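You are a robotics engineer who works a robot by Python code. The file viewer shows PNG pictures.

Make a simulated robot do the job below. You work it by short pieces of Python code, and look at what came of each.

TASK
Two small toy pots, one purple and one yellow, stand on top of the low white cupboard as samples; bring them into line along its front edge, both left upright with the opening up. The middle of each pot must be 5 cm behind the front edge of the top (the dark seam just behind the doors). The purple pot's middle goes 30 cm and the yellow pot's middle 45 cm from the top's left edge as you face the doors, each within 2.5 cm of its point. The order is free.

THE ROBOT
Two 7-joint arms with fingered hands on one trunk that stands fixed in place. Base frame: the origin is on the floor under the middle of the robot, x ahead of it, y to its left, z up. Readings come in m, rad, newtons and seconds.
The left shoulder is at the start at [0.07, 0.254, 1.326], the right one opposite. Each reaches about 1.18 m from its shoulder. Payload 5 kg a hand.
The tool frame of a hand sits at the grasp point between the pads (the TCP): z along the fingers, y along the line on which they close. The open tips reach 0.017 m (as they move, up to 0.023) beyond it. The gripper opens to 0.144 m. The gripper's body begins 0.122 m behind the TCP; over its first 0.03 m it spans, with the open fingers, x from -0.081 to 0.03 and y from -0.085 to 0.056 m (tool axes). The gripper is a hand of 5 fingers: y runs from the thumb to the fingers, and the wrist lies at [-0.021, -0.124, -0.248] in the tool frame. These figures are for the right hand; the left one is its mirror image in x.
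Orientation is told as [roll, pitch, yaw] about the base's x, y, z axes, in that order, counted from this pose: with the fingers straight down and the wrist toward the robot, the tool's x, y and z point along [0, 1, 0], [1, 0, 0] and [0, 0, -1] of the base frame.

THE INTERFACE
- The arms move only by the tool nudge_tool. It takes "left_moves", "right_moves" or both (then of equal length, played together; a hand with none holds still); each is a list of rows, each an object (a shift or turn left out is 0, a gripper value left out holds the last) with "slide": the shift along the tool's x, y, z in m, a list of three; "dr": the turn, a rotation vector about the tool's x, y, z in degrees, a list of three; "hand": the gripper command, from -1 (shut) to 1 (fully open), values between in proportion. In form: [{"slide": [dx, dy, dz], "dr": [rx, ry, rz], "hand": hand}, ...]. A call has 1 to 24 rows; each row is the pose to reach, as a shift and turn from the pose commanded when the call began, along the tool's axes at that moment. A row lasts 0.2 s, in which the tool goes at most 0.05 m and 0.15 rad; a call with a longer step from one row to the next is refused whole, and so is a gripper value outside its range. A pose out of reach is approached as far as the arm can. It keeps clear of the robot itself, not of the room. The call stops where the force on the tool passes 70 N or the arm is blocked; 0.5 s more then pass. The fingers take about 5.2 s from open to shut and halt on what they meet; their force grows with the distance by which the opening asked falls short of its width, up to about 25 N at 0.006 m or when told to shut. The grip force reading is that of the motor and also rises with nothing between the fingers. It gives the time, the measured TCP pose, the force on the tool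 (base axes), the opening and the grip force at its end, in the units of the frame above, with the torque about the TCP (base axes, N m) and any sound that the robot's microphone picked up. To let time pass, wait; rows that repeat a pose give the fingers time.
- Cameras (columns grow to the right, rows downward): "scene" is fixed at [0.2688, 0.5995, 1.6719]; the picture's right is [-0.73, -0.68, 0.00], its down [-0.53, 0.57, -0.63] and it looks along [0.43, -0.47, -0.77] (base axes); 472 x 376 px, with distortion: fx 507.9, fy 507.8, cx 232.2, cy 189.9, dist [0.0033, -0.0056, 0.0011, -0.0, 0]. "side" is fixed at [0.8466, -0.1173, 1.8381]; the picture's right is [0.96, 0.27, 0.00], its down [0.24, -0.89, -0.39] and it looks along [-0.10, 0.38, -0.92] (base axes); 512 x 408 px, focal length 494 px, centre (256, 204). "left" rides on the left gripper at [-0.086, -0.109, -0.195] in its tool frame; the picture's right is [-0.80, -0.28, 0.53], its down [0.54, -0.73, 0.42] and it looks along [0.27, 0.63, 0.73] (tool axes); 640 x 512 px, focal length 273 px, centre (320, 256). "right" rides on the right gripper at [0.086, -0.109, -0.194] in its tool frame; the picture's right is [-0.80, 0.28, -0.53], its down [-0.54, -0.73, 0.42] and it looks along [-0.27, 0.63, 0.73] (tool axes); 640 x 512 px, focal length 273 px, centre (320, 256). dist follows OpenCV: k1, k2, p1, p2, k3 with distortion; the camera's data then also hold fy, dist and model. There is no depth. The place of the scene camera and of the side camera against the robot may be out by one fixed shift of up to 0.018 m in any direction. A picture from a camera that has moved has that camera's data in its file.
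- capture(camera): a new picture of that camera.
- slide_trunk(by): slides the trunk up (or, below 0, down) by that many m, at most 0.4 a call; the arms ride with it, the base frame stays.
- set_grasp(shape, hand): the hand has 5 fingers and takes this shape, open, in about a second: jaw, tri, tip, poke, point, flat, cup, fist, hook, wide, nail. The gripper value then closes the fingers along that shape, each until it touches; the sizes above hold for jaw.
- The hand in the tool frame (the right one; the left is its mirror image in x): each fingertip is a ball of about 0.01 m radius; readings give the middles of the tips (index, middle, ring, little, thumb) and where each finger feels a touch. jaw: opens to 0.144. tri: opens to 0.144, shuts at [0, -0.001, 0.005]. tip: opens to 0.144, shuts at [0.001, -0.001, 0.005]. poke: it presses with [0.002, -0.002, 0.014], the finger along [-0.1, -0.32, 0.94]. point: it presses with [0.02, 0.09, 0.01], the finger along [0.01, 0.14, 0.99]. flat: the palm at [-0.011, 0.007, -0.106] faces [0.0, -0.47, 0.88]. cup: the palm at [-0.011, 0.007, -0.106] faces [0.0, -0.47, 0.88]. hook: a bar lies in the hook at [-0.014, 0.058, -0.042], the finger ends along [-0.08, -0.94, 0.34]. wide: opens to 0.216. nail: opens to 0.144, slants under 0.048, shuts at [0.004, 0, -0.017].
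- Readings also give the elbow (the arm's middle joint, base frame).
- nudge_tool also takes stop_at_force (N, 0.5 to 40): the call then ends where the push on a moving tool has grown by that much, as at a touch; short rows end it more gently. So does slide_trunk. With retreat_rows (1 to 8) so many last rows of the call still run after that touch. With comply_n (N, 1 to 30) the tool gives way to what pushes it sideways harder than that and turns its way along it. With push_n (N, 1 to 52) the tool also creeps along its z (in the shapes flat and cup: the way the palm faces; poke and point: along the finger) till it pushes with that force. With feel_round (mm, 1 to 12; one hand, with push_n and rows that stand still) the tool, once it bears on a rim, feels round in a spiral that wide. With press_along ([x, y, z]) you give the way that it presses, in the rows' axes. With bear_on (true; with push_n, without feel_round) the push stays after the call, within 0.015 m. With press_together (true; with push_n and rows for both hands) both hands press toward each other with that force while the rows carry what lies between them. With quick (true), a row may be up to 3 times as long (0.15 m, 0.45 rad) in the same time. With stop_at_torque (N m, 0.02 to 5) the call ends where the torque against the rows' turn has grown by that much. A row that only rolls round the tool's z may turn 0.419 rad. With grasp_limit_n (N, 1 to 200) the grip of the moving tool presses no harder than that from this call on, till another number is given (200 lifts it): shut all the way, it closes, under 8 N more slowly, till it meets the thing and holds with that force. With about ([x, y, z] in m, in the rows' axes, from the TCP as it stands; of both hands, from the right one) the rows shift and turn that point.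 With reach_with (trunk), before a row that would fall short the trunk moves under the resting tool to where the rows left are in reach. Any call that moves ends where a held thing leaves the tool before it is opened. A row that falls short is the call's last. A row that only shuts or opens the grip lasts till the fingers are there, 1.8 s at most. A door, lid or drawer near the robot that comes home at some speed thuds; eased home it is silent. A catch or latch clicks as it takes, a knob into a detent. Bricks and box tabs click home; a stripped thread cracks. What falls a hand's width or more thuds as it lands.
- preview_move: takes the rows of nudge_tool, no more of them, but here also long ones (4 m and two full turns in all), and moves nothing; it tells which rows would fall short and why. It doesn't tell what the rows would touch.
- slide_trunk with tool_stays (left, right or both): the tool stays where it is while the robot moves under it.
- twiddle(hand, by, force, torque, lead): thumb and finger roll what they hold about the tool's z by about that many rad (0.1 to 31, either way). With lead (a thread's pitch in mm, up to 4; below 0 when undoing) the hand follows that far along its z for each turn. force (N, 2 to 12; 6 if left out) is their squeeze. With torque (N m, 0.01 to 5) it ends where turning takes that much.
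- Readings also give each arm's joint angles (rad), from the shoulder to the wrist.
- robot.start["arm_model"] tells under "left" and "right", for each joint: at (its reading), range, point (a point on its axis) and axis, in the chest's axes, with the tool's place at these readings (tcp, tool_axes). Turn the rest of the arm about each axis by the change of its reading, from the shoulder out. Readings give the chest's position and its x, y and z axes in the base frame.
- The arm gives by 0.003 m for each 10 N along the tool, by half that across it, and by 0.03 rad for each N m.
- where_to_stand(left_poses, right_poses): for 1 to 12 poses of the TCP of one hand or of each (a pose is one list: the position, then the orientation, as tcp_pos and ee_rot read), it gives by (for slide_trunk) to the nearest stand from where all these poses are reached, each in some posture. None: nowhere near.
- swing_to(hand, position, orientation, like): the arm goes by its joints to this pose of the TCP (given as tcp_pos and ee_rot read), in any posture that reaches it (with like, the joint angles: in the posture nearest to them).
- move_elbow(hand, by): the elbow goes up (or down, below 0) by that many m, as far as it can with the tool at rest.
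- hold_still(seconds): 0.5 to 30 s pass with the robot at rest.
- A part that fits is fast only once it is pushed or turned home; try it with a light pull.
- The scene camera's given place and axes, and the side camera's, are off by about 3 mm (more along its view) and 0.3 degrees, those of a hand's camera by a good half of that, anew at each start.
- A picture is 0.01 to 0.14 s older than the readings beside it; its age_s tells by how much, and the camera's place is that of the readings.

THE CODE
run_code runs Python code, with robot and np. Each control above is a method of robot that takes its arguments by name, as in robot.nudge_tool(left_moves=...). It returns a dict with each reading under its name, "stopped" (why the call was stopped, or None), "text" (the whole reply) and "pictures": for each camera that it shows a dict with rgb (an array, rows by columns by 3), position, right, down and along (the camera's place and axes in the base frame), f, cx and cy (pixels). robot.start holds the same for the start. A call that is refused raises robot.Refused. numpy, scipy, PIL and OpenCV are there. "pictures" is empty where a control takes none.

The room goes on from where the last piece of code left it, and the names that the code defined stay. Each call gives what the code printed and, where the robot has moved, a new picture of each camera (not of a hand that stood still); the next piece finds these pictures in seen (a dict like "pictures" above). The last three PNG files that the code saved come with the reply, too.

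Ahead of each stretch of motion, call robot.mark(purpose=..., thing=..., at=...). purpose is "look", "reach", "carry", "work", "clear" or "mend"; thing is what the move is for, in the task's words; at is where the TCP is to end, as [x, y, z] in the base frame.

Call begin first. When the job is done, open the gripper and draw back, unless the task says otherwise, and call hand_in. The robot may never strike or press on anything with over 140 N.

Request:
begin()

```text
The code runs in /workdir/runs/start0.
t: 0.0
left_tcp_pos: [0.5018, 0.4663, 1.0085]
left_ee_rot: [-0.001, 0.002, 0.0]
left_force: [-0.2, 0.2, 0.1]
left_torque: [0.01, 0.02, 0.04]
left_grip_width: 0.1435
left_gripper_force: 0.1
left_shape: jaw
left_fingertips: [[-0.0088, 0.0808, 0.0055], [0.0157, 0.0823, 0.0066], [0.0388, 0.0824, 0.0004], [0.0606, 0.0794, -0.0272], [0.0, -0.0826, 0.0025]]
left_joint angles: [-0.243, 0.848, 0.471, 2.414, 0.883, -1.562, 0.37]
left_elbow: [0.0274, 0.6155, 1.0286]
right_tcp_pos: [0.6824, -0.0325, 1.0662]
right_ee_rot: [-0.003, 0.001, 0.0]
right_force: [0.7, 1.0, 1.3]
right_torque: [-0.01, 0.02, 0.04]
right_grip_width: 0.1439
right_gripper_force: 0.1
right_shape: jaw
right_fingertips: [[0.0094, 0.0809, 0.0055], [-0.0159, 0.0821, 0.0064], [-0.0382, 0.0827, -0.0008], [-0.0609, 0.079, -0.0254], [-0.0007, -0.083, 0.0032]]
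right_joint angles: [1.595, 0.586, -1.62, 2.07, -2.218, 1.485, -1.616]
right_elbow: [0.479, -0.4817, 1.3342]
trunk travel left (down, up): [-0.424, 0.516]
chest position: [0.005, 0.0022, 1.3264]
chest axes: [[1.0, 0.0004, -0.0043], [-0.0004, 1.0, -0.0015], [0.0043, 0.0015, 1.0]]
at 0 s; pictures: scene, right, left, side
```

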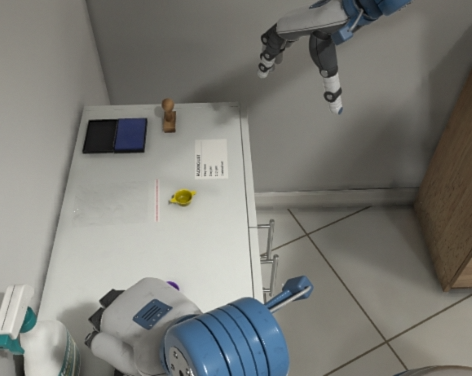

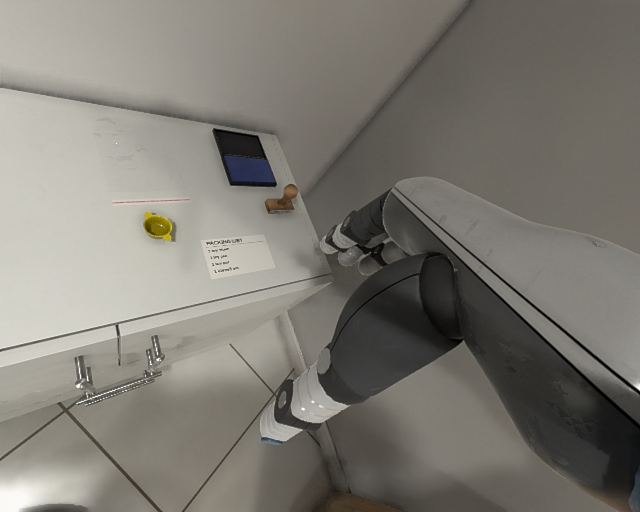

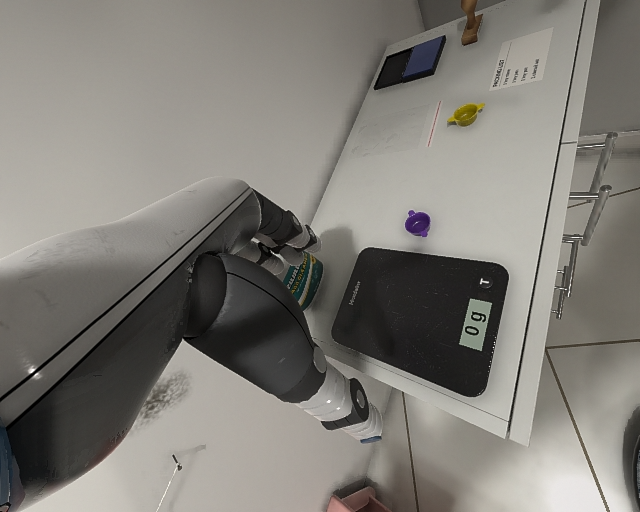

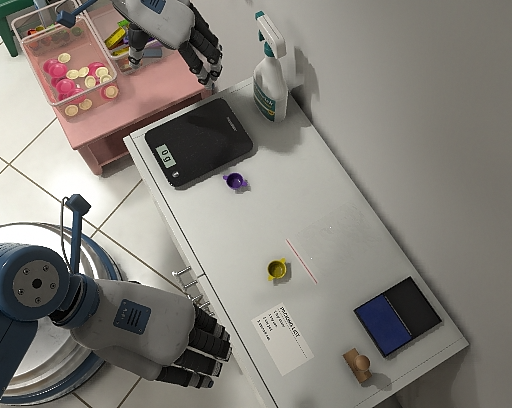

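```python
import cv2, json
from PIL import Image
P=robot.start['pictures']
for k,v in P.items():
    print(k,{a:(b if a!='rgb' else b.shape) for a,b in v.items()})
print([k for k in robot.start.keys()])
print(robot.start['arm_model'])
def up(img,name,s=3,box=None):
    if box: 
        x0,y0,x1,y1=box; img=img[y0:y1,x0:x1]
    im=cv2.resize(img,None,fx=s,fy=s,interpolation=cv2.INTER_CUBIC)
    Image.fromarray(im).save(name)
up(P['side']['rgb'],'side.png',3)
up(P['left']['rgb'],'left.png',3,(280,0,640,512))
up(P['scene']['rgb'],'scene.png',3)
```

```text
scene {'position': array([0.2688, 0.5995, 1.6719]), 'right': array([-0.7337, -0.6794,  0.    ]), 'down': array([-0.5251,  0.5671, -0.6345]), 'along': array([ 0.4311, -0.4656, -0.7729]), 'f': 507.9, 'cx': 232.2, 'cy': 189.9, 'fy': 507.8, 'dist': array([ 0.0033, -0.0056,  0.0011, -0.    ,  0.    ]), 'model': 'radial', 'age_s': 0.06, 'rgb': (376, 472, 3)}
right {'position': array([0.575 , 0.0541, 1.2588]), 'right': array([ 0.2851, -0.7954,  0.5348]), 'down': array([-0.7263, -0.5434, -0.421 ]), 'along': array([ 0.6255, -0.2684, -0.7327]), 'f': 273.0, 'cx': 320.0, 'cy': 256.0, 'age_s': 0.031, 'rgb': (512, 640, 3)}
left {'position': array([0.3939, 0.3793, 1.2013]), 'right': array([-0.2833, -0.7967, -0.5339]), 'down': array([-0.7272,  0.5414, -0.422 ]), 'along': array([ 0.6252,  0.2687, -0.7328]), 'f': 273.0, 'cx': 320.0, 'cy': 256.0, 'age_s': 0.036, 'rgb': (512, 640, 3)}
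side {'position': array([ 0.8466, -0.1173,  1.8381]), 'right': array([0.9642, 0.265 , 0.    ]), 'down': array([ 0.2435, -0.886 , -0.3945]), 'along': array([-0.1046,  0.3804, -0.9189]), 'f': 494.3, 'cx': 256.0, 'cy': 204.0, 'age_s': 0.077, 'rgb': (408, 512, 3)}
['stopped', 'text', 't', 'left_tcp_pos', 'left_ee_rot', 'left_force', 'left_torque', 'left_grip_width', 'left_gripper_force', 'left_shape', 'left_fingertips', 'left_joint angles', 'left_elbow', 'right_tcp_pos', 'right_ee_rot', 'right_force', 'right_torque', 'right_grip_width', 'right_gripper_force', 'right_shape', 'right_fingertips', 'right_joint angles', 'right_elbow', 'trunk travel left (down, up)', 'chest position', 'chest axes', 'pictures', 'arm_model']
{'left': {'at': [-0.2426, 0.8491, 0.47072, 2.41431, 0.88296, -1.56224, 0.36984], 'range': [[-1.15192, 2.96706], [-0.40143, 2.56563], [-2.56563, 2.56563], [0.03491, 2.51327], [-2.86234, 2.86234], [-2.00713, 2.00713], [-3.00197, 3.00197]], 'point': [[0.0643, 0.1697, 0.001], [0.0643, 0.2517, 0.0011], [0.0424, 0.3572, -0.0889], [0.0246, 0.614, -0.2946], [0.1489, 0.5894, -0.2291], [0.368, 0.4829, -0.0649], [0.4014, 0.483, -0.1085]], 'axis': [[0.0, -1.0, -0.0015], [0.9717, 0.0004, -0.2361], [0.156, -0.7516, 0.6409], [0.2827, -0.5877, -0.7581], [-0.7457, 0.3624, -0.5591], [-0.2866, -0.932, -0.2218], [-0.6078, -0.002, 0.7941]], 'slides': [False, False, False, False, False, False, False], 'tcp': [0.4941, 0.4622, -0.3122], 'tool_axes': [[-0.0004, 1.0, 0.0023], [1.0, 0.0004, 0.0076], [0.0075, 0.0023, -1.0]]}, 'right': {'at': [1.59523, 0.58556, -1.61984, 2.06944, -2.21884, 1.48475, -1.61583], 'range': [[-1.15192, 2.96706], [-0.40143, 2.56563], [-2.56563, 2.56563], [0.03491, 2.51327], [-2.86234, 2.86234], [-2.00713, 2.00713], [-3.00197, 3.00197]], 'point': [[0.0643, -0.1737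, 0.0005], [0.0643, -0.2557, 0.0003], [0.1813, -0.3333, 0.0036], [0.4736, -0.4851, 0.01], [0.5208, -0.3506, 0.0048], [0.5465, -0.0582, -0.0067], [0.5799, -0.0581, -0.0504]], 'axis': [[0.0, -1.0, -0.0015], [0.0287, 0.0015, -0.9996], [0.8331, -0.5527, 0.023], [-0.0015, 0.0394, 0.9992], [0.0875, 0.9954, -0.0391], [-0.7933, 0.0459, -0.607], [0.6077, 0.0017, -0.7941]], 'slides': [False, False, False, False, False, False, False], 'tcp': [0.6726, -0.0364, -0.254], 'tool_axes': [[-0.0003, 1.0, 0.0019], [1.0, 0.0003, 0.0074], [0.0074, 0.0019, -1.0]]}}
at 0 s; pictures: side.png, left.png, scene.png
```

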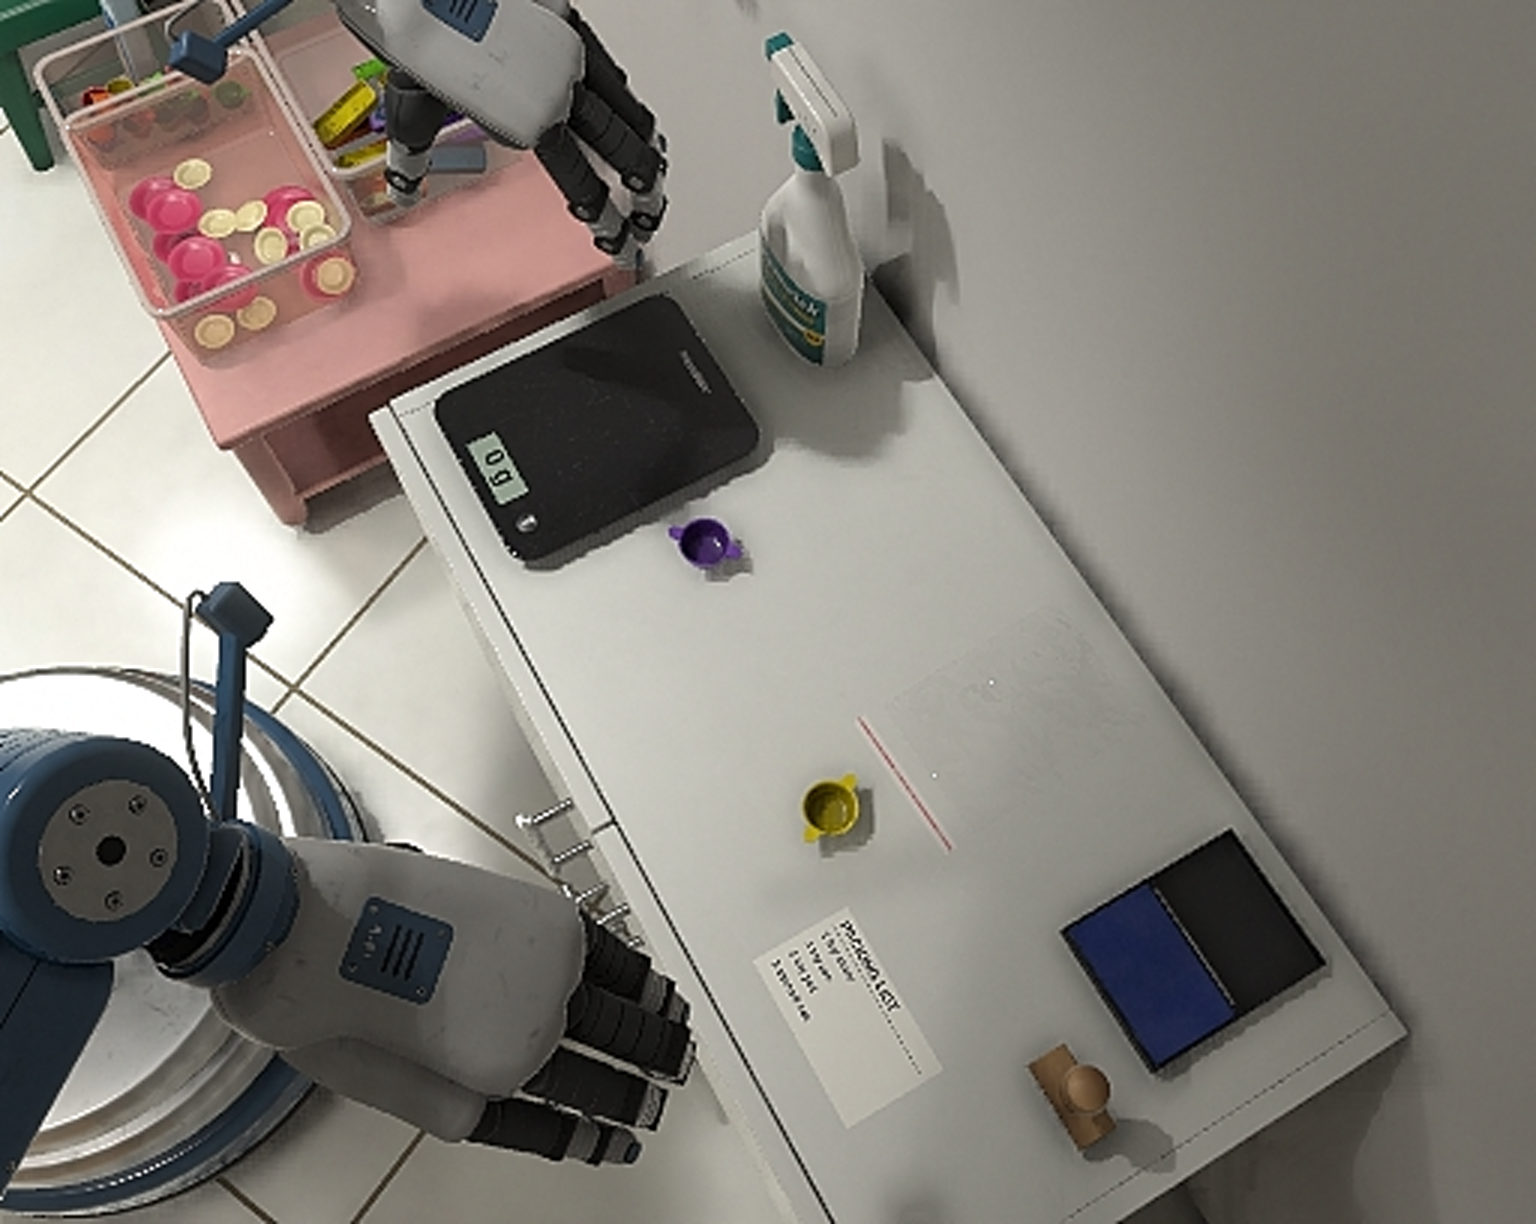

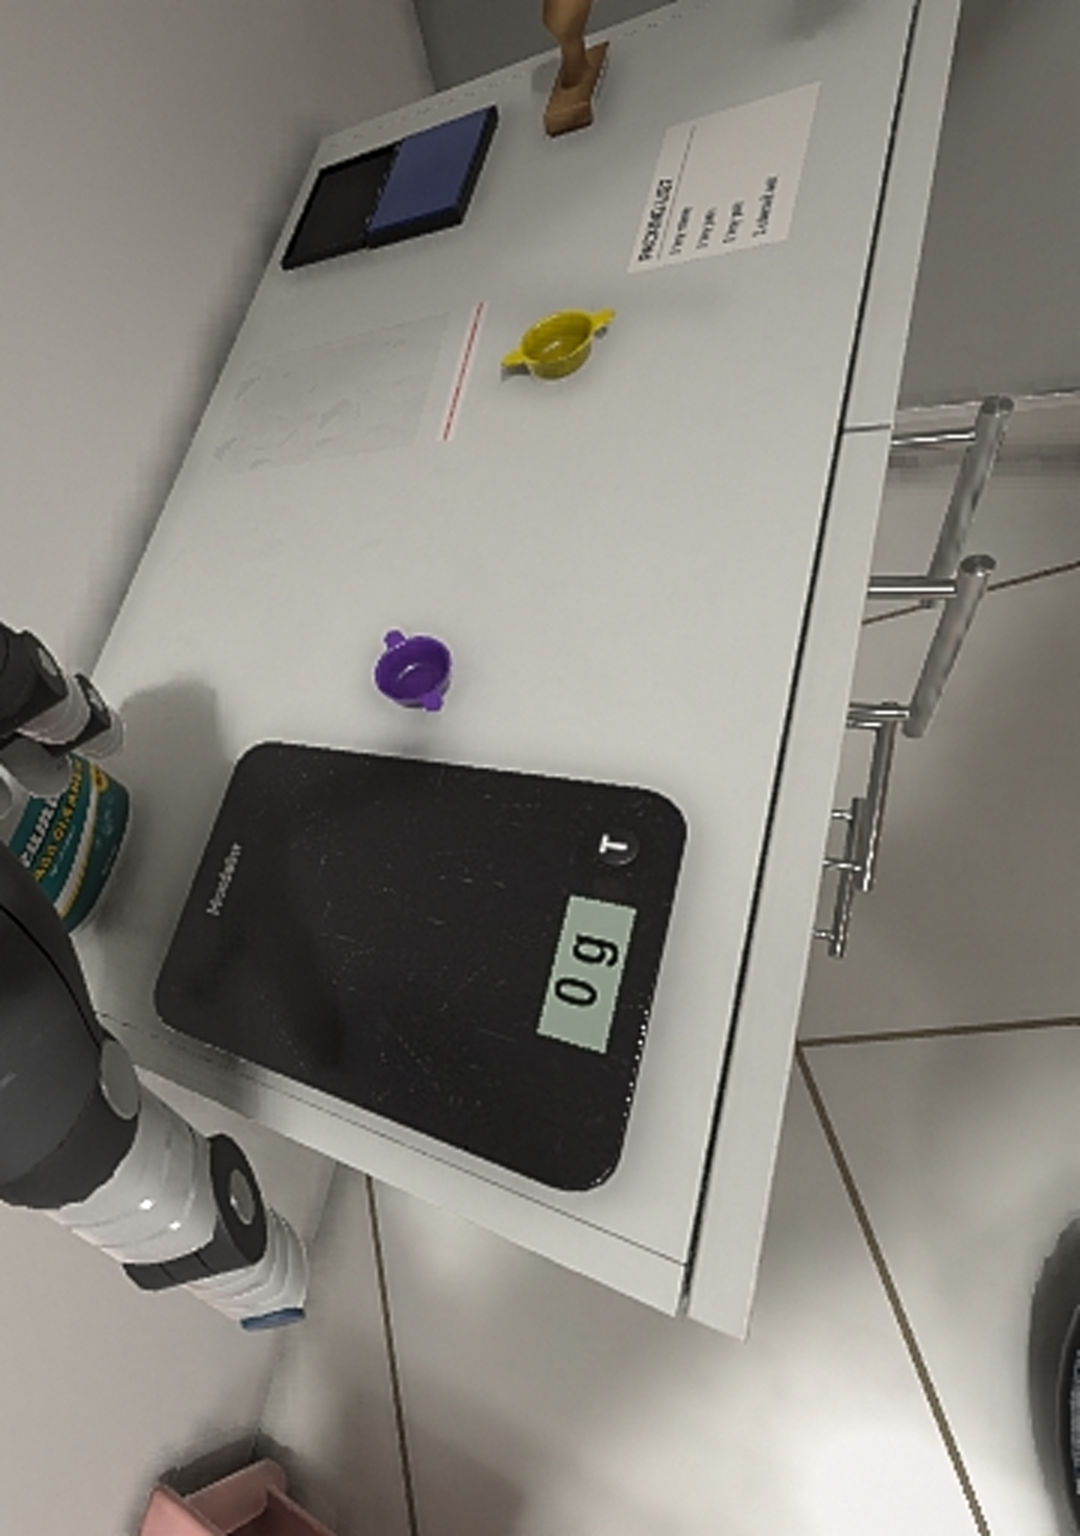

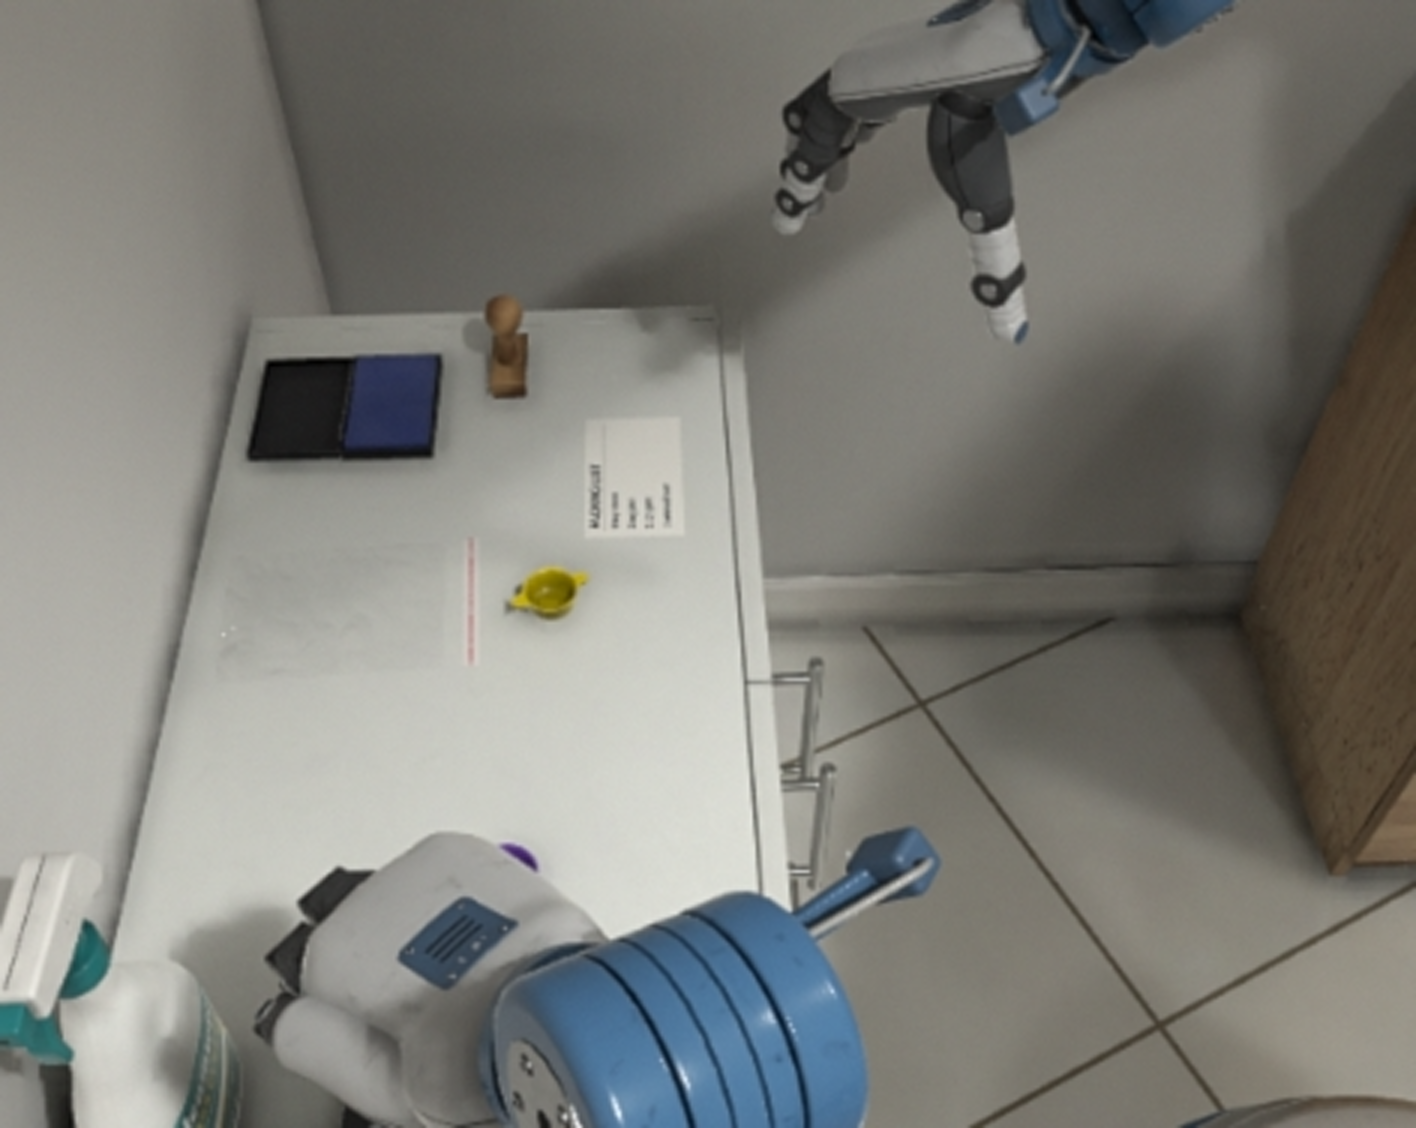

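```python
up(P['right']['rgb'],'right.png',4,(0,80,360,420))
def crop(img,c,r,s):
    x,y=c; 
    im=img[y-r:y+r,x-r:x+r]
    return cv2.resize(im,None,fx=s,fy=s,interpolation=cv2.INTER_CUBIC)
a=[crop(P['side']['rgb'],(235,181),20,12),crop(P['left']['rgb'],(418,223),20,12),crop(P['scene']['rgb'],(183,198),20,12)]
b=[crop(P['side']['rgb'],(277,270),20,12),crop(P['left']['rgb'],(466,114),20,12),crop(P['right']['rgb'],(158,226),20,12)]
Image.fromarray(np.vstack([np.hstack(a),np.hstack(b)])).save('pots.png')
```

```text
at 0 s; pictures: right.png, pots.png
```

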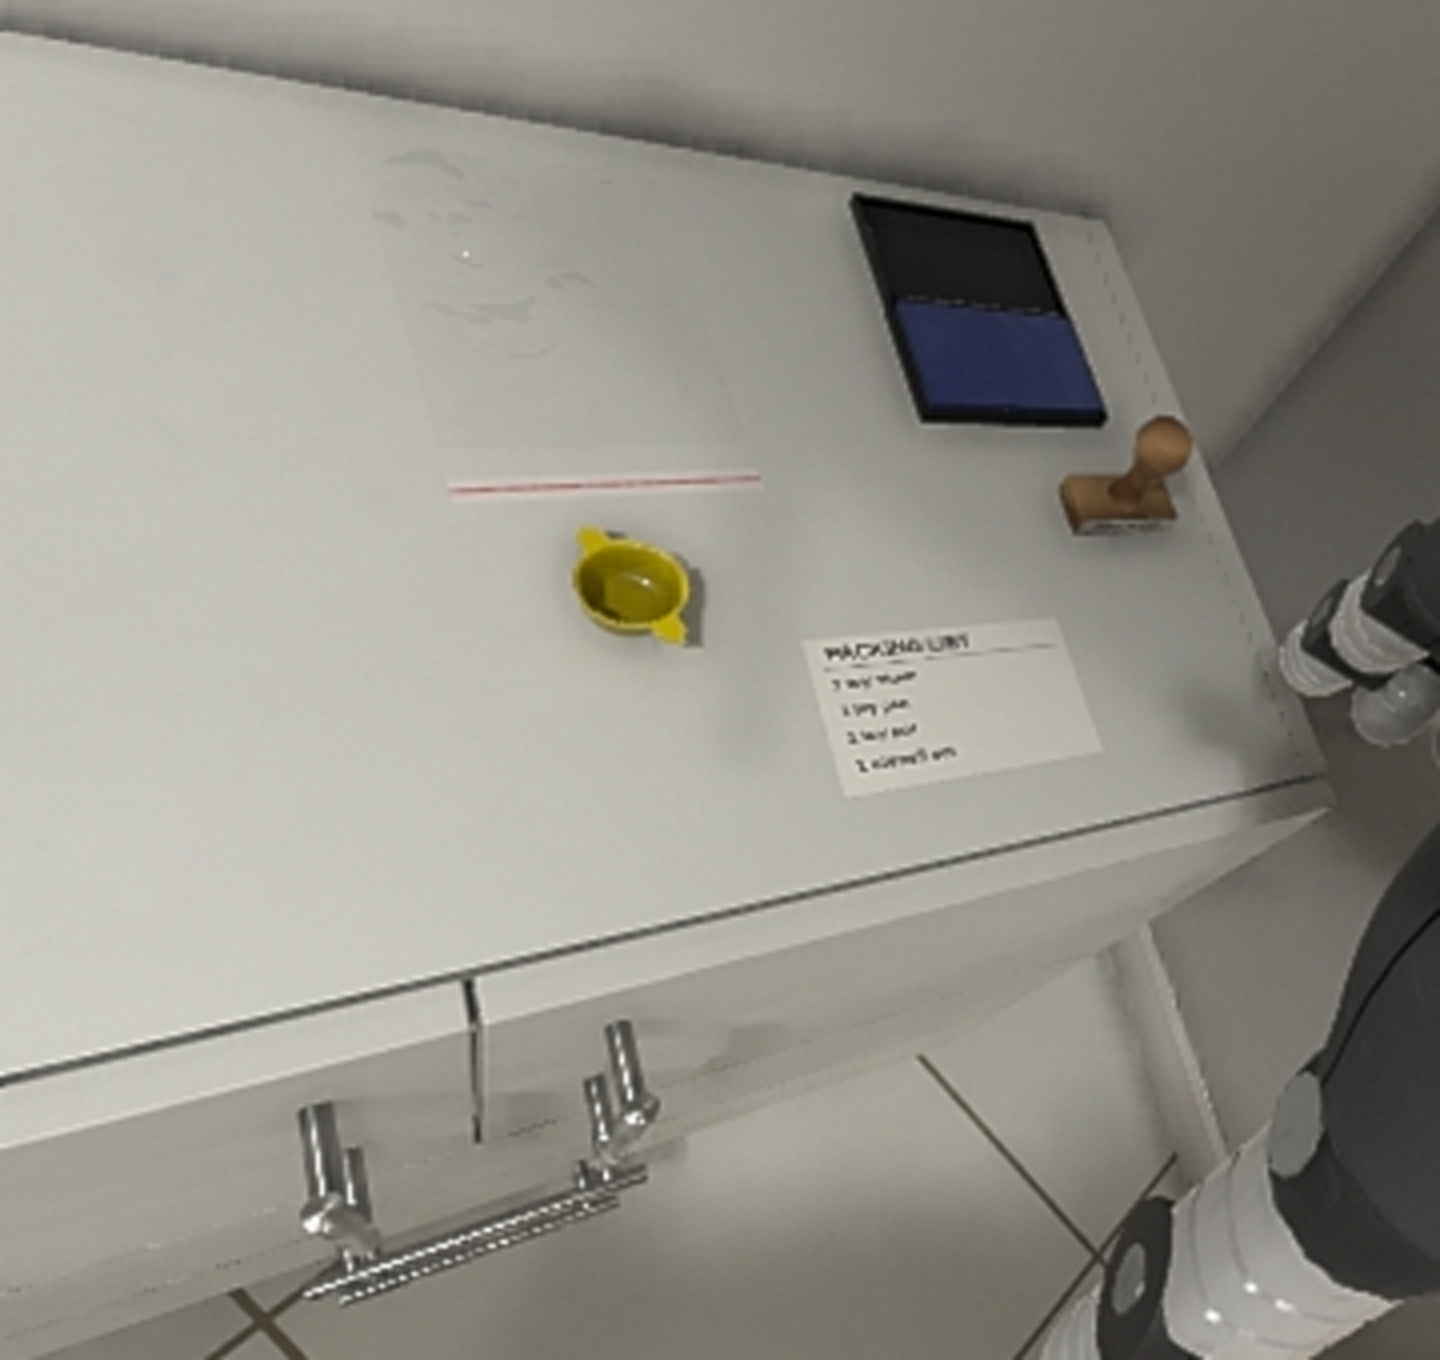

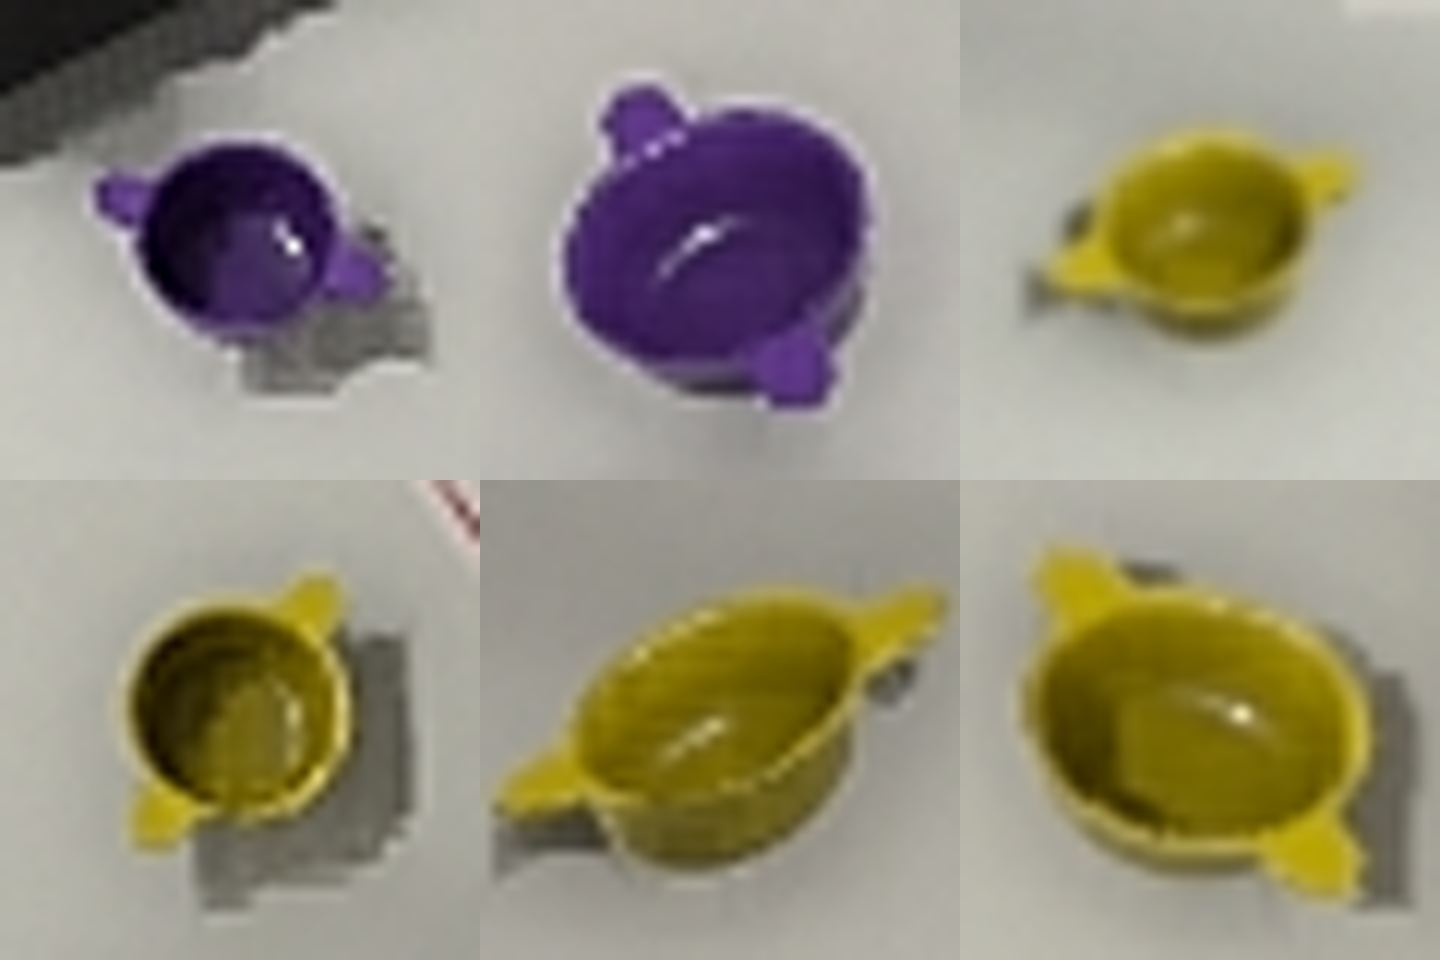

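```python
from scipy.optimize import least_squares
from scipy.spatial.transform import Rotation as Rot
def ray(c,uv):
    d=c['along']+c['right']*(uv[0]-c['cx'])/c['f']+c['down']*(uv[1]-c['cy'])/c.get('fy',c['f'])
    return np.array(c['position']),d/np.linalg.norm(d)
def proj(c,p):
    q=np.asarray(p)-c['position']
    return np.stack([c['cx']+c['f']*(q@c['right'])/(q@c['along']),c['cy']+c.get('fy',c['f'])*(q@c['down'])/(q@c['along'])],-1)
def tri(obs):
    A=np.zeros((3,3));b=np.zeros(3)
    for c,uv in obs:
        o,d=ray(c,uv);M=np.eye(3)-np.outer(d,d);A+=M;b+=M@o
    p=np.linalg.solve(A,b)
    return p,[np.round(proj(c,p)-uv,1) for c,uv in obs]
def onz(c,uv,z):
    o,d=ray(c,uv);return o+d*(z-o[2])/d[2]
S=lambda x,y:np.array([x/3,y/3]); L=lambda x,y:np.array([280+x/3,y/3]); Rr=lambda x,y:np.array([x/4,80+y/4]); C=S
F={
'TL':dict(side=S(847,907),left=L(627,272),right=Rr(803,641),scene=C(585,536)),
'TR':dict(side=S(942,1069),left=L(667,127),right=Rr(1056,619),scene=C(585,419)),
'BR':dict(side=S(848,1128),left=L(821,82),right=Rr(1103,749),scene=C(681,417)),
'BL':dict(side=S(753,962),left=L(787,239),right=Rr(846,797),scene=C(685,534)),
'rl':dict(side=S(860,716),left=L(444,440),right=Rr(450,491),scene=C(470,664)),
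'rr':dict(side=S(951,851),left=L(482,303),right=Rr(760,478),scene=C(472,538)),
'gap':dict(side=S(614,823),left=L(842,431),right=Rr(467,975),scene=C(746,682)),
'backR':dict(side=S(1408,1032),left=L(322,137),right=Rr(1104,219),scene=C(252,318)),
'seamL':dict(side=S(388,403),left=L(682,1316)),
'doorL':dict(side=S(369,414),left=L(747,1340)),
'seamR':dict(right=Rr(1322,773),scene=C(717,306)),
}
for k,o in F.items():
    p,e=tri([(P[c],uv) for c,uv in o.items()])
    s=''
    if 'left' in o and 'right' in o:
        p2,e2=tri([(P[c],o[c]) for c in('left','right')]); s=f'{p2.round(4)} {e2}'
    print(k,p.round(4),e,'|',s)
```

```text
TL [0.8393 0.1073 0.8   ] [array([-1.4,  0.9]), array([-2.4,  0.4]), array([0.2, 0.2]), array([-0., -0.])] | [0.8363 0.1066 0.8021] [array([-1. , -0.3]), array([-0.1,  1.1])]
TR [0.9282 0.0186 0.7996] [array([-1.1,  0.9]), array([-2.3,  0.8]), array([-0.1,  0.1]), array([ 0.4, -0.3])] | [0.925  0.0179 0.802 ] [array([-0.8, -0.3]), array([-0.1,  0.8])]
BR [ 0.8752 -0.0353  0.7987] [array([-1.9,  1.1]), array([-3.3,  0.7]), array([-0.2,  0.8]), array([-0.4, -0.4])] | [ 0.8727 -0.0357  0.8007] [array([-1.8, -0.3]), array([-0.1,  1.5])]
BL [0.7857 0.0538 0.7989] [array([-1.4,  0.6]), array([-3.2,  0.6]), array([0.4, 0.5]), array([0.1, 0. ])] | [0.7827 0.0536 0.8013] [array([-1.6, -0.3]), array([-0.1,  1.4])]
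rl [0.8139 0.2459 0.8   ] [array([-1.5,  1.3]), array([-2.4,  0.2]), array([0.1, 0. ]), array([-0.,  0.])] | [0.8112 0.244  0.8015] [array([-0.9, -0.4]), array([-0. ,  1.2])]
rr [0.9011 0.1663 0.7992] [array([-1.3,  0.7]), array([-2.2,  0.2]), array([0.6, 0.7]), array([-0.1, -0. ])] | [0.8971 0.1657 0.8021] [array([-1.1, -0.5]), array([-0.1,  1.3])]
gap [0.6622 0.1236 0.7964] [array([-1.4,  0.3]), array([-3.4,  0.1]), array([0.9, 0.4]), array([0. , 0.2])] | [0.6599 0.1233 0.7986] [array([-1.8, -0.3]), array([-0.2,  1.6])]
backR [1.2275 0.1262 0.7998] [array([-1.3,  0.7]), array([-1.6,  0.7]), array([0. , 0.8]), array([-0.1, -0.9])] | [1.2192 0.1255 0.8048] [array([-0.7, -0.5]), array([-0.2,  1. ])]
seamL [0.3802 0.406  0.8006] [array([-1.3,  0.6]), array([-3.8, -1.9])] | 
doorL [0.369  0.3919 0.8013] [array([-1.5,  0.5]), array([-4.5, -2.4])] | 
seamR [ 0.9408 -0.1523  0.8016] [array([ 0. , -0.1]), array([0.1, 0.1])] |
at 0 s; pictures: none, as the robot has not moved
```

```python
import copy
names=['side','scene','left','right']
def adj(c,x):
    c2=dict(c);R=Rot.from_rotvec(x[3:]).as_matrix()
    c2['position']=c['position']+x[:3]
    for a in('right','down','along'): c2[a]=R@c[a]
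    return c2
keys=list(F)
X0=np.array([tri([(P[c],uv) for c,uv in F[k].items()])[0] for k in keys])
def res(x):
    cams={n:adj(P[n],x[6*i:6*i+6]) for i,n in enumerate(names)}
    X=x[24:].reshape(-1,3); r=[]
    for k,p in zip(keys,X):
        for c,uv in F[k].items(): r+=list((proj(cams[c],p)-uv)/0.5)
    for i,n in enumerate(names):
        sp,sr=(0.009,0.005) if i<2 else (0.002,0.0035)
        r+=list(x[6*i:6*i+3]/sp)+list(x[6*i+3:6*i+6]/sr)
    r+=list((X[:,2]-X[:,2].mean())/0.001)
    return np.array(r)
sol=least_squares(res,np.r_[np.zeros(24),X0.ravel()])
print(sol.cost,len(sol.fun))
for i,n in enumerate(names): print(n,sol.x[6*i:6*i+3].round(4),np.degrees(sol.x[6*i+3:6*i+6]).round(2))
X=dict(zip(keys,sol.x[24:].reshape(-1,3)))
for k in keys: print(k,X[k].round(4))
CA={n:adj(P[n],sol.x[6*i:6*i+6]) for i,n in enumerate(names)}
camx={n:sol.x[6*i:6*i+6].copy() for i,n in enumerate(names)}
cov=np.linalg.inv(sol.jac.T@sol.jac); print(np.sqrt(np.diag(cov))[24:27])
e=X['seamR']-X['seamL']; print(np.linalg.norm(e),np.degrees(np.arctan2(e[1],e[0])), np.linalg.norm(X['gap']-X['seamL']))
```

```text
10.005269892444156 111
side [-0.0041 -0.0004 -0.0006] [-0.14  0.03  0.03]
scene [-0.0033 -0.0009 -0.0006] [ 0.02 -0.1  -0.03]
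left [0.0011 0.0008 0.0006] [0.03 0.06 0.1 ]
right [-0.0007 -0.0008 -0.0005] [-0.06  0.15 -0.03]
TL [0.8372 0.1065 0.7996]
TR [0.926  0.0179 0.7995]
BR [ 0.873  -0.0358  0.799 ]
BL [0.7836 0.0531 0.7992]
rl [0.8118 0.2448 0.7996]
rr [0.8986 0.1657 0.7993]
gap [0.6599 0.1231 0.7979]
backR [1.2249 0.1255 0.7993]
seamL [0.3782 0.4049 0.7993]
doorL [0.3666 0.3907 0.7993]
seamR [ 0.94   -0.1546  0.7993]
[0.00296299 0.00205315 0.00367377]
0.7927882695833155 -44.881315051922286 0.3984006184344535
at 0 s; pictures: none, as the robot has not moved
```

```python
ZT=0.7995
O=np.array([0.3782,0.4049,ZT]); a=np.radians(-44.9)
U=np.array([np.cos(a),np.sin(a),0]); V=np.array([-np.sin(a),np.cos(a),0]); Z=np.array([0,0,1.])
def W(u,v,h=0): return O+u*U+v*V+h*Z
def UV(p): q=np.asarray(p)-O; return np.array([q@U,q@V,q[2]])
def ortho(c,img,u0,u1,v0,v1,h=0,s=1700,grid=0.05):
    us=u0+(np.arange(int((u1-u0)*s))+.5)/s; vs=v1-(np.arange(int((v1-v0)*s))+.5)/s
    uu,vv=np.meshgrid(us,vs)
    pts=O+uu[...,None]*U+vv[...,None]*V+h*Z
    m=(proj(c,pts)-0.5).astype(np.float32)
    im=cv2.remap(img,m[...,0],m[...,1],cv2.INTER_CUBIC)
    if grid:
        for u in np.arange(np.ceil(u0/grid)*grid,u1,grid):
            for v in np.arange(np.ceil(v0/grid)*grid,v1,grid):
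                cv2.drawMarker(im,(int((u-u0)*s),int((v1-v)*s)),(255,0,0),cv2.MARKER_CROSS,7,1)
    return im
for n in('side','left'):
    Image.fromarray(ortho(CA[n],P[n]['rgb'],-0.05,0.85,-0.06,0.45)).save(f'o_{n}.png')
# ears
def cp(c,x,y,ox,oy): return np.array([c[0]-20+(x-ox)/12,c[1]-20+(y-oy)/12])
E={'p1':dict(side=cp((235,181),93,190,0,0),left=cp((418,223),805,408,480,0)),
   'p2':dict(side=cp((235,181),385,285,0,0),left=cp((418,223),628,88,480,0)),
   'y1':dict(side=cp((277,270),328,578,0,480),left=cp((466,114),503,803,480,480),right=cp((158,226),1055,555,960,480),scene=cp((183,198),1050,277,960,0)),
   'y2':dict(side=cp((277,270),146,845,0,480),left=cp((466,114),942,600,480,480),right=cp((158,226),1348,890,960,480),scene=cp((183,198),1355,168,960,0))}
EP={}
for k,o in E.items():
    p,e=tri([(CA[c],uv) for c,uv in o.items()]); EP[k]=p; print(k,p.round(4),UV(p).round(4),e)
for k in 'py':
    m=(EP[k+'1']+EP[k+'2'])/2; d=EP[k+'1']-EP[k+'2']
    print(k,m.round(4),UV(m).round(4),np.linalg.norm(d),np.degrees(np.arctan2(d[1],d[0])))
```

```text
p1 [0.6343 0.348  0.8164] [0.2215 0.1405 0.0169] [array([ 0.2, -0.2]), array([0.6, 0. ])]
p2 [0.6935 0.3419 0.8179] [0.2678 0.1779 0.0184] [array([-0.1,  0.1]), array([-0.1,  0. ])]
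y1 [0.8184 0.196  0.8172] [0.4593 0.1627 0.0177] [array([0.2, 0.1]), array([-0. , -0.2]), array([-0.3, -0.2]), array([0.4, 0.2])]
y2 [0.7986 0.1406 0.8161] [0.4843 0.1095 0.0166] [array([-0.2,  0. ]), array([-0.2,  0.3]), array([0., 0.]), array([-0.1, -0.2])]
p [0.6639 0.345  0.8171] [0.2446 0.1592 0.0176] 0.059538691287088746 174.07332966499692
y [0.8085 0.1683 0.8166] [0.4718 0.1361 0.0171] 0.05884187978618955 70.2999726976718
at 0 s; pictures: o_side.png, o_left.png
```

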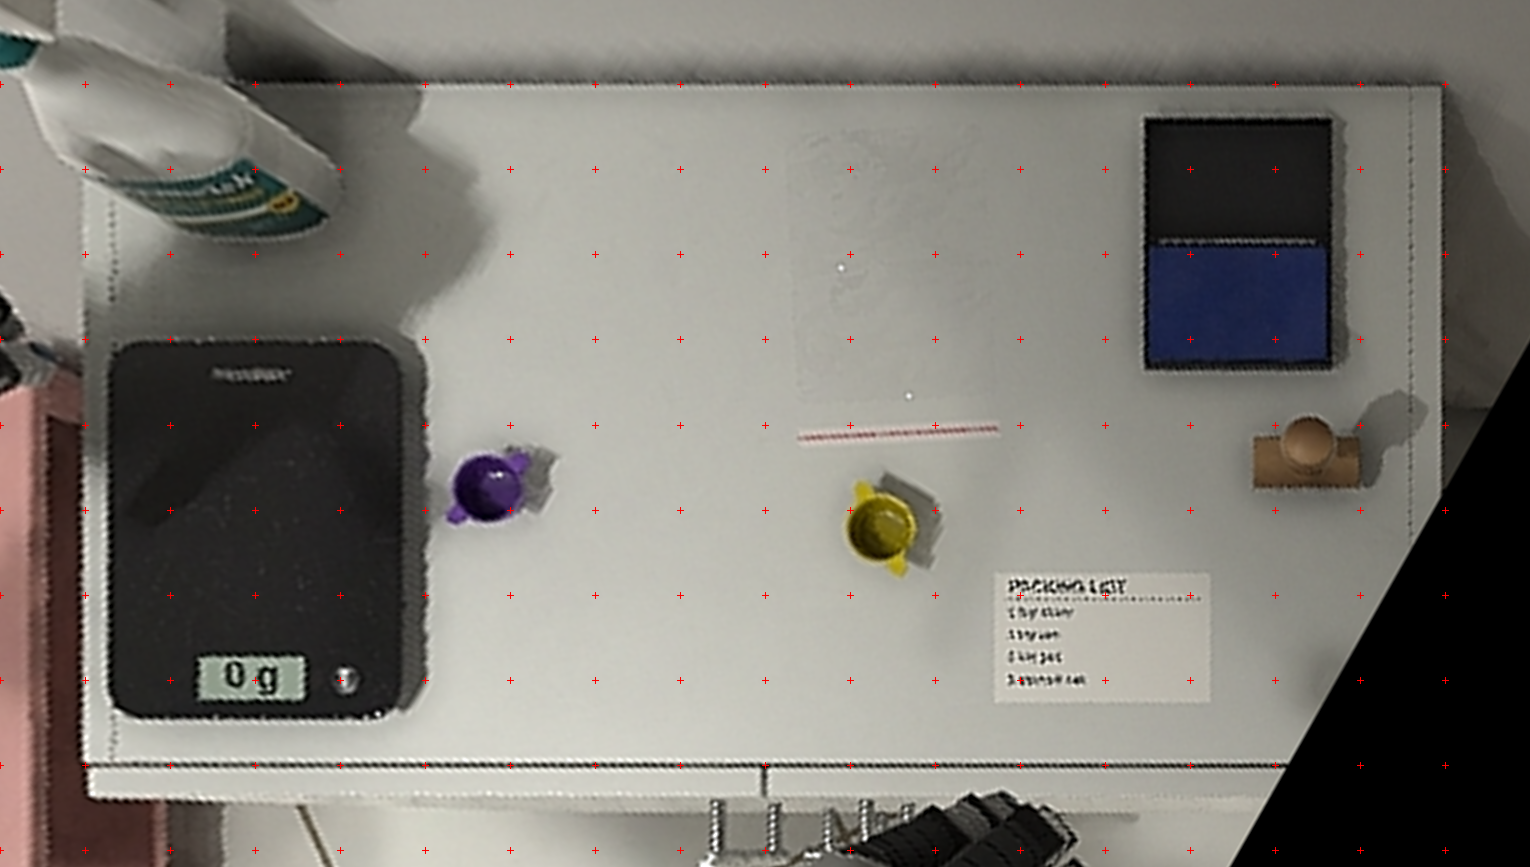

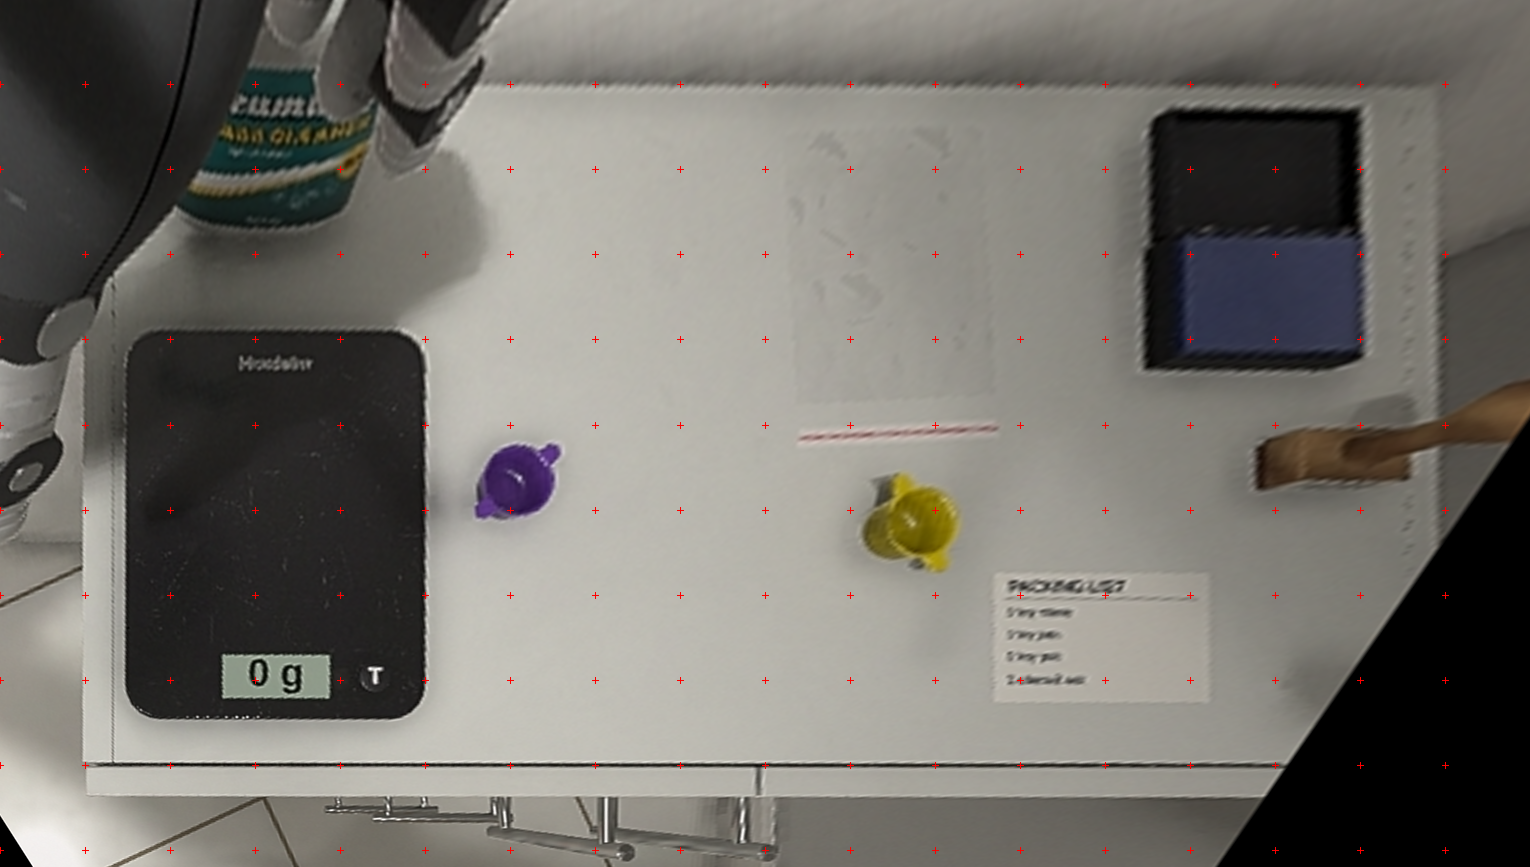

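```python
R0=np.array([[0,1,0],[1,0,0],[0,0,-1.]]).T
def Rof(rpy): return Rot.from_euler('xyz',rpy).as_matrix()@R0
def Ryaw(d): return Rof([0,0,np.radians(d)])
st=robot.start
def pose(s=None):
    s=s or st
    return np.array(s['right_tcp_pos']),Rof(s['right_ee_rot'])
def row(p0,Rs,p,R,h=None):
    r={'slide':[float(x) for x in Rs.T@(np.asarray(p)-p0)],'dr':[float(x) for x in np.degrees(Rot.from_matrix(Rs.T@R).as_rotvec())]}
    if h is not None: r['hand']=float(h)
    return r
Y0=np.array([0.8085,0.1683,ZT]); P0=np.array([0.6639,0.345,ZT])
YT=W(0.45,0.05); PT=W(0.30,0.05); print(YT,PT)
p0,Rs=pose()
seq=[(Y0+Z*.08,-18),(Y0+Z*.024,-18),(Y0+Z*.06,-18),(YT+Z*.024,-18),(YT+Z*.09,-18),(P0+Z*.08,78),(P0+Z*.024,78),(P0+Z*.06,78),(PT+Z*.024,78),(PT+Z*.15,78)]
r=robot.preview_move(right_moves=[row(p0,Rs,p,Ryaw(y)) for p,y in seq]); print(r['text'])
ims=[]
for n in('side','left','right','scene'):
    u,v,_=UV(Y0); a_=ortho(CA[n],P[n]['rgb'],u-.045,u+.045,v-.045,v+.045,h=0.018,s=4000,grid=0)[:358,:358].copy()
    u,v,_=UV(P0); b_=ortho(CA[n],P[n]['rgb'],u-.045,u+.045,v-.045,v+.045,h=0.018,s=4000,grid=0)[:358,:358].copy()
    for im in(a_,b_): cv2.circle(im,(180,180),80,(255,0,0),1)
    ims.append(np.vstack([a_,b_]))
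Image.fromarray(np.hstack(ims)).save('rims.png')
```

```text
[0.73224651 0.12267479 0.7995    ] [0.62599553 0.22855552 0.7995    ]
right hand would fall short: row 6, 7, 8, 9 (row 6: joint 7 at its end (1 is at the shoulder); short by 0.01 m and 0.07 rad; another posture of the arm reaches the last pose; with reach_with the robot looks for a place from which the rows are in reach)
right fingertips at the last pose, as now bent (base frame): [[0.632, 0.308, 0.946], [0.657, 0.304, 0.945], [0.68, 0.3, 0.951], [0.7, 0.293, 0.977], [0.607, 0.146, 0.948]]
at 0 s; pictures: scene, side, rims.png
```

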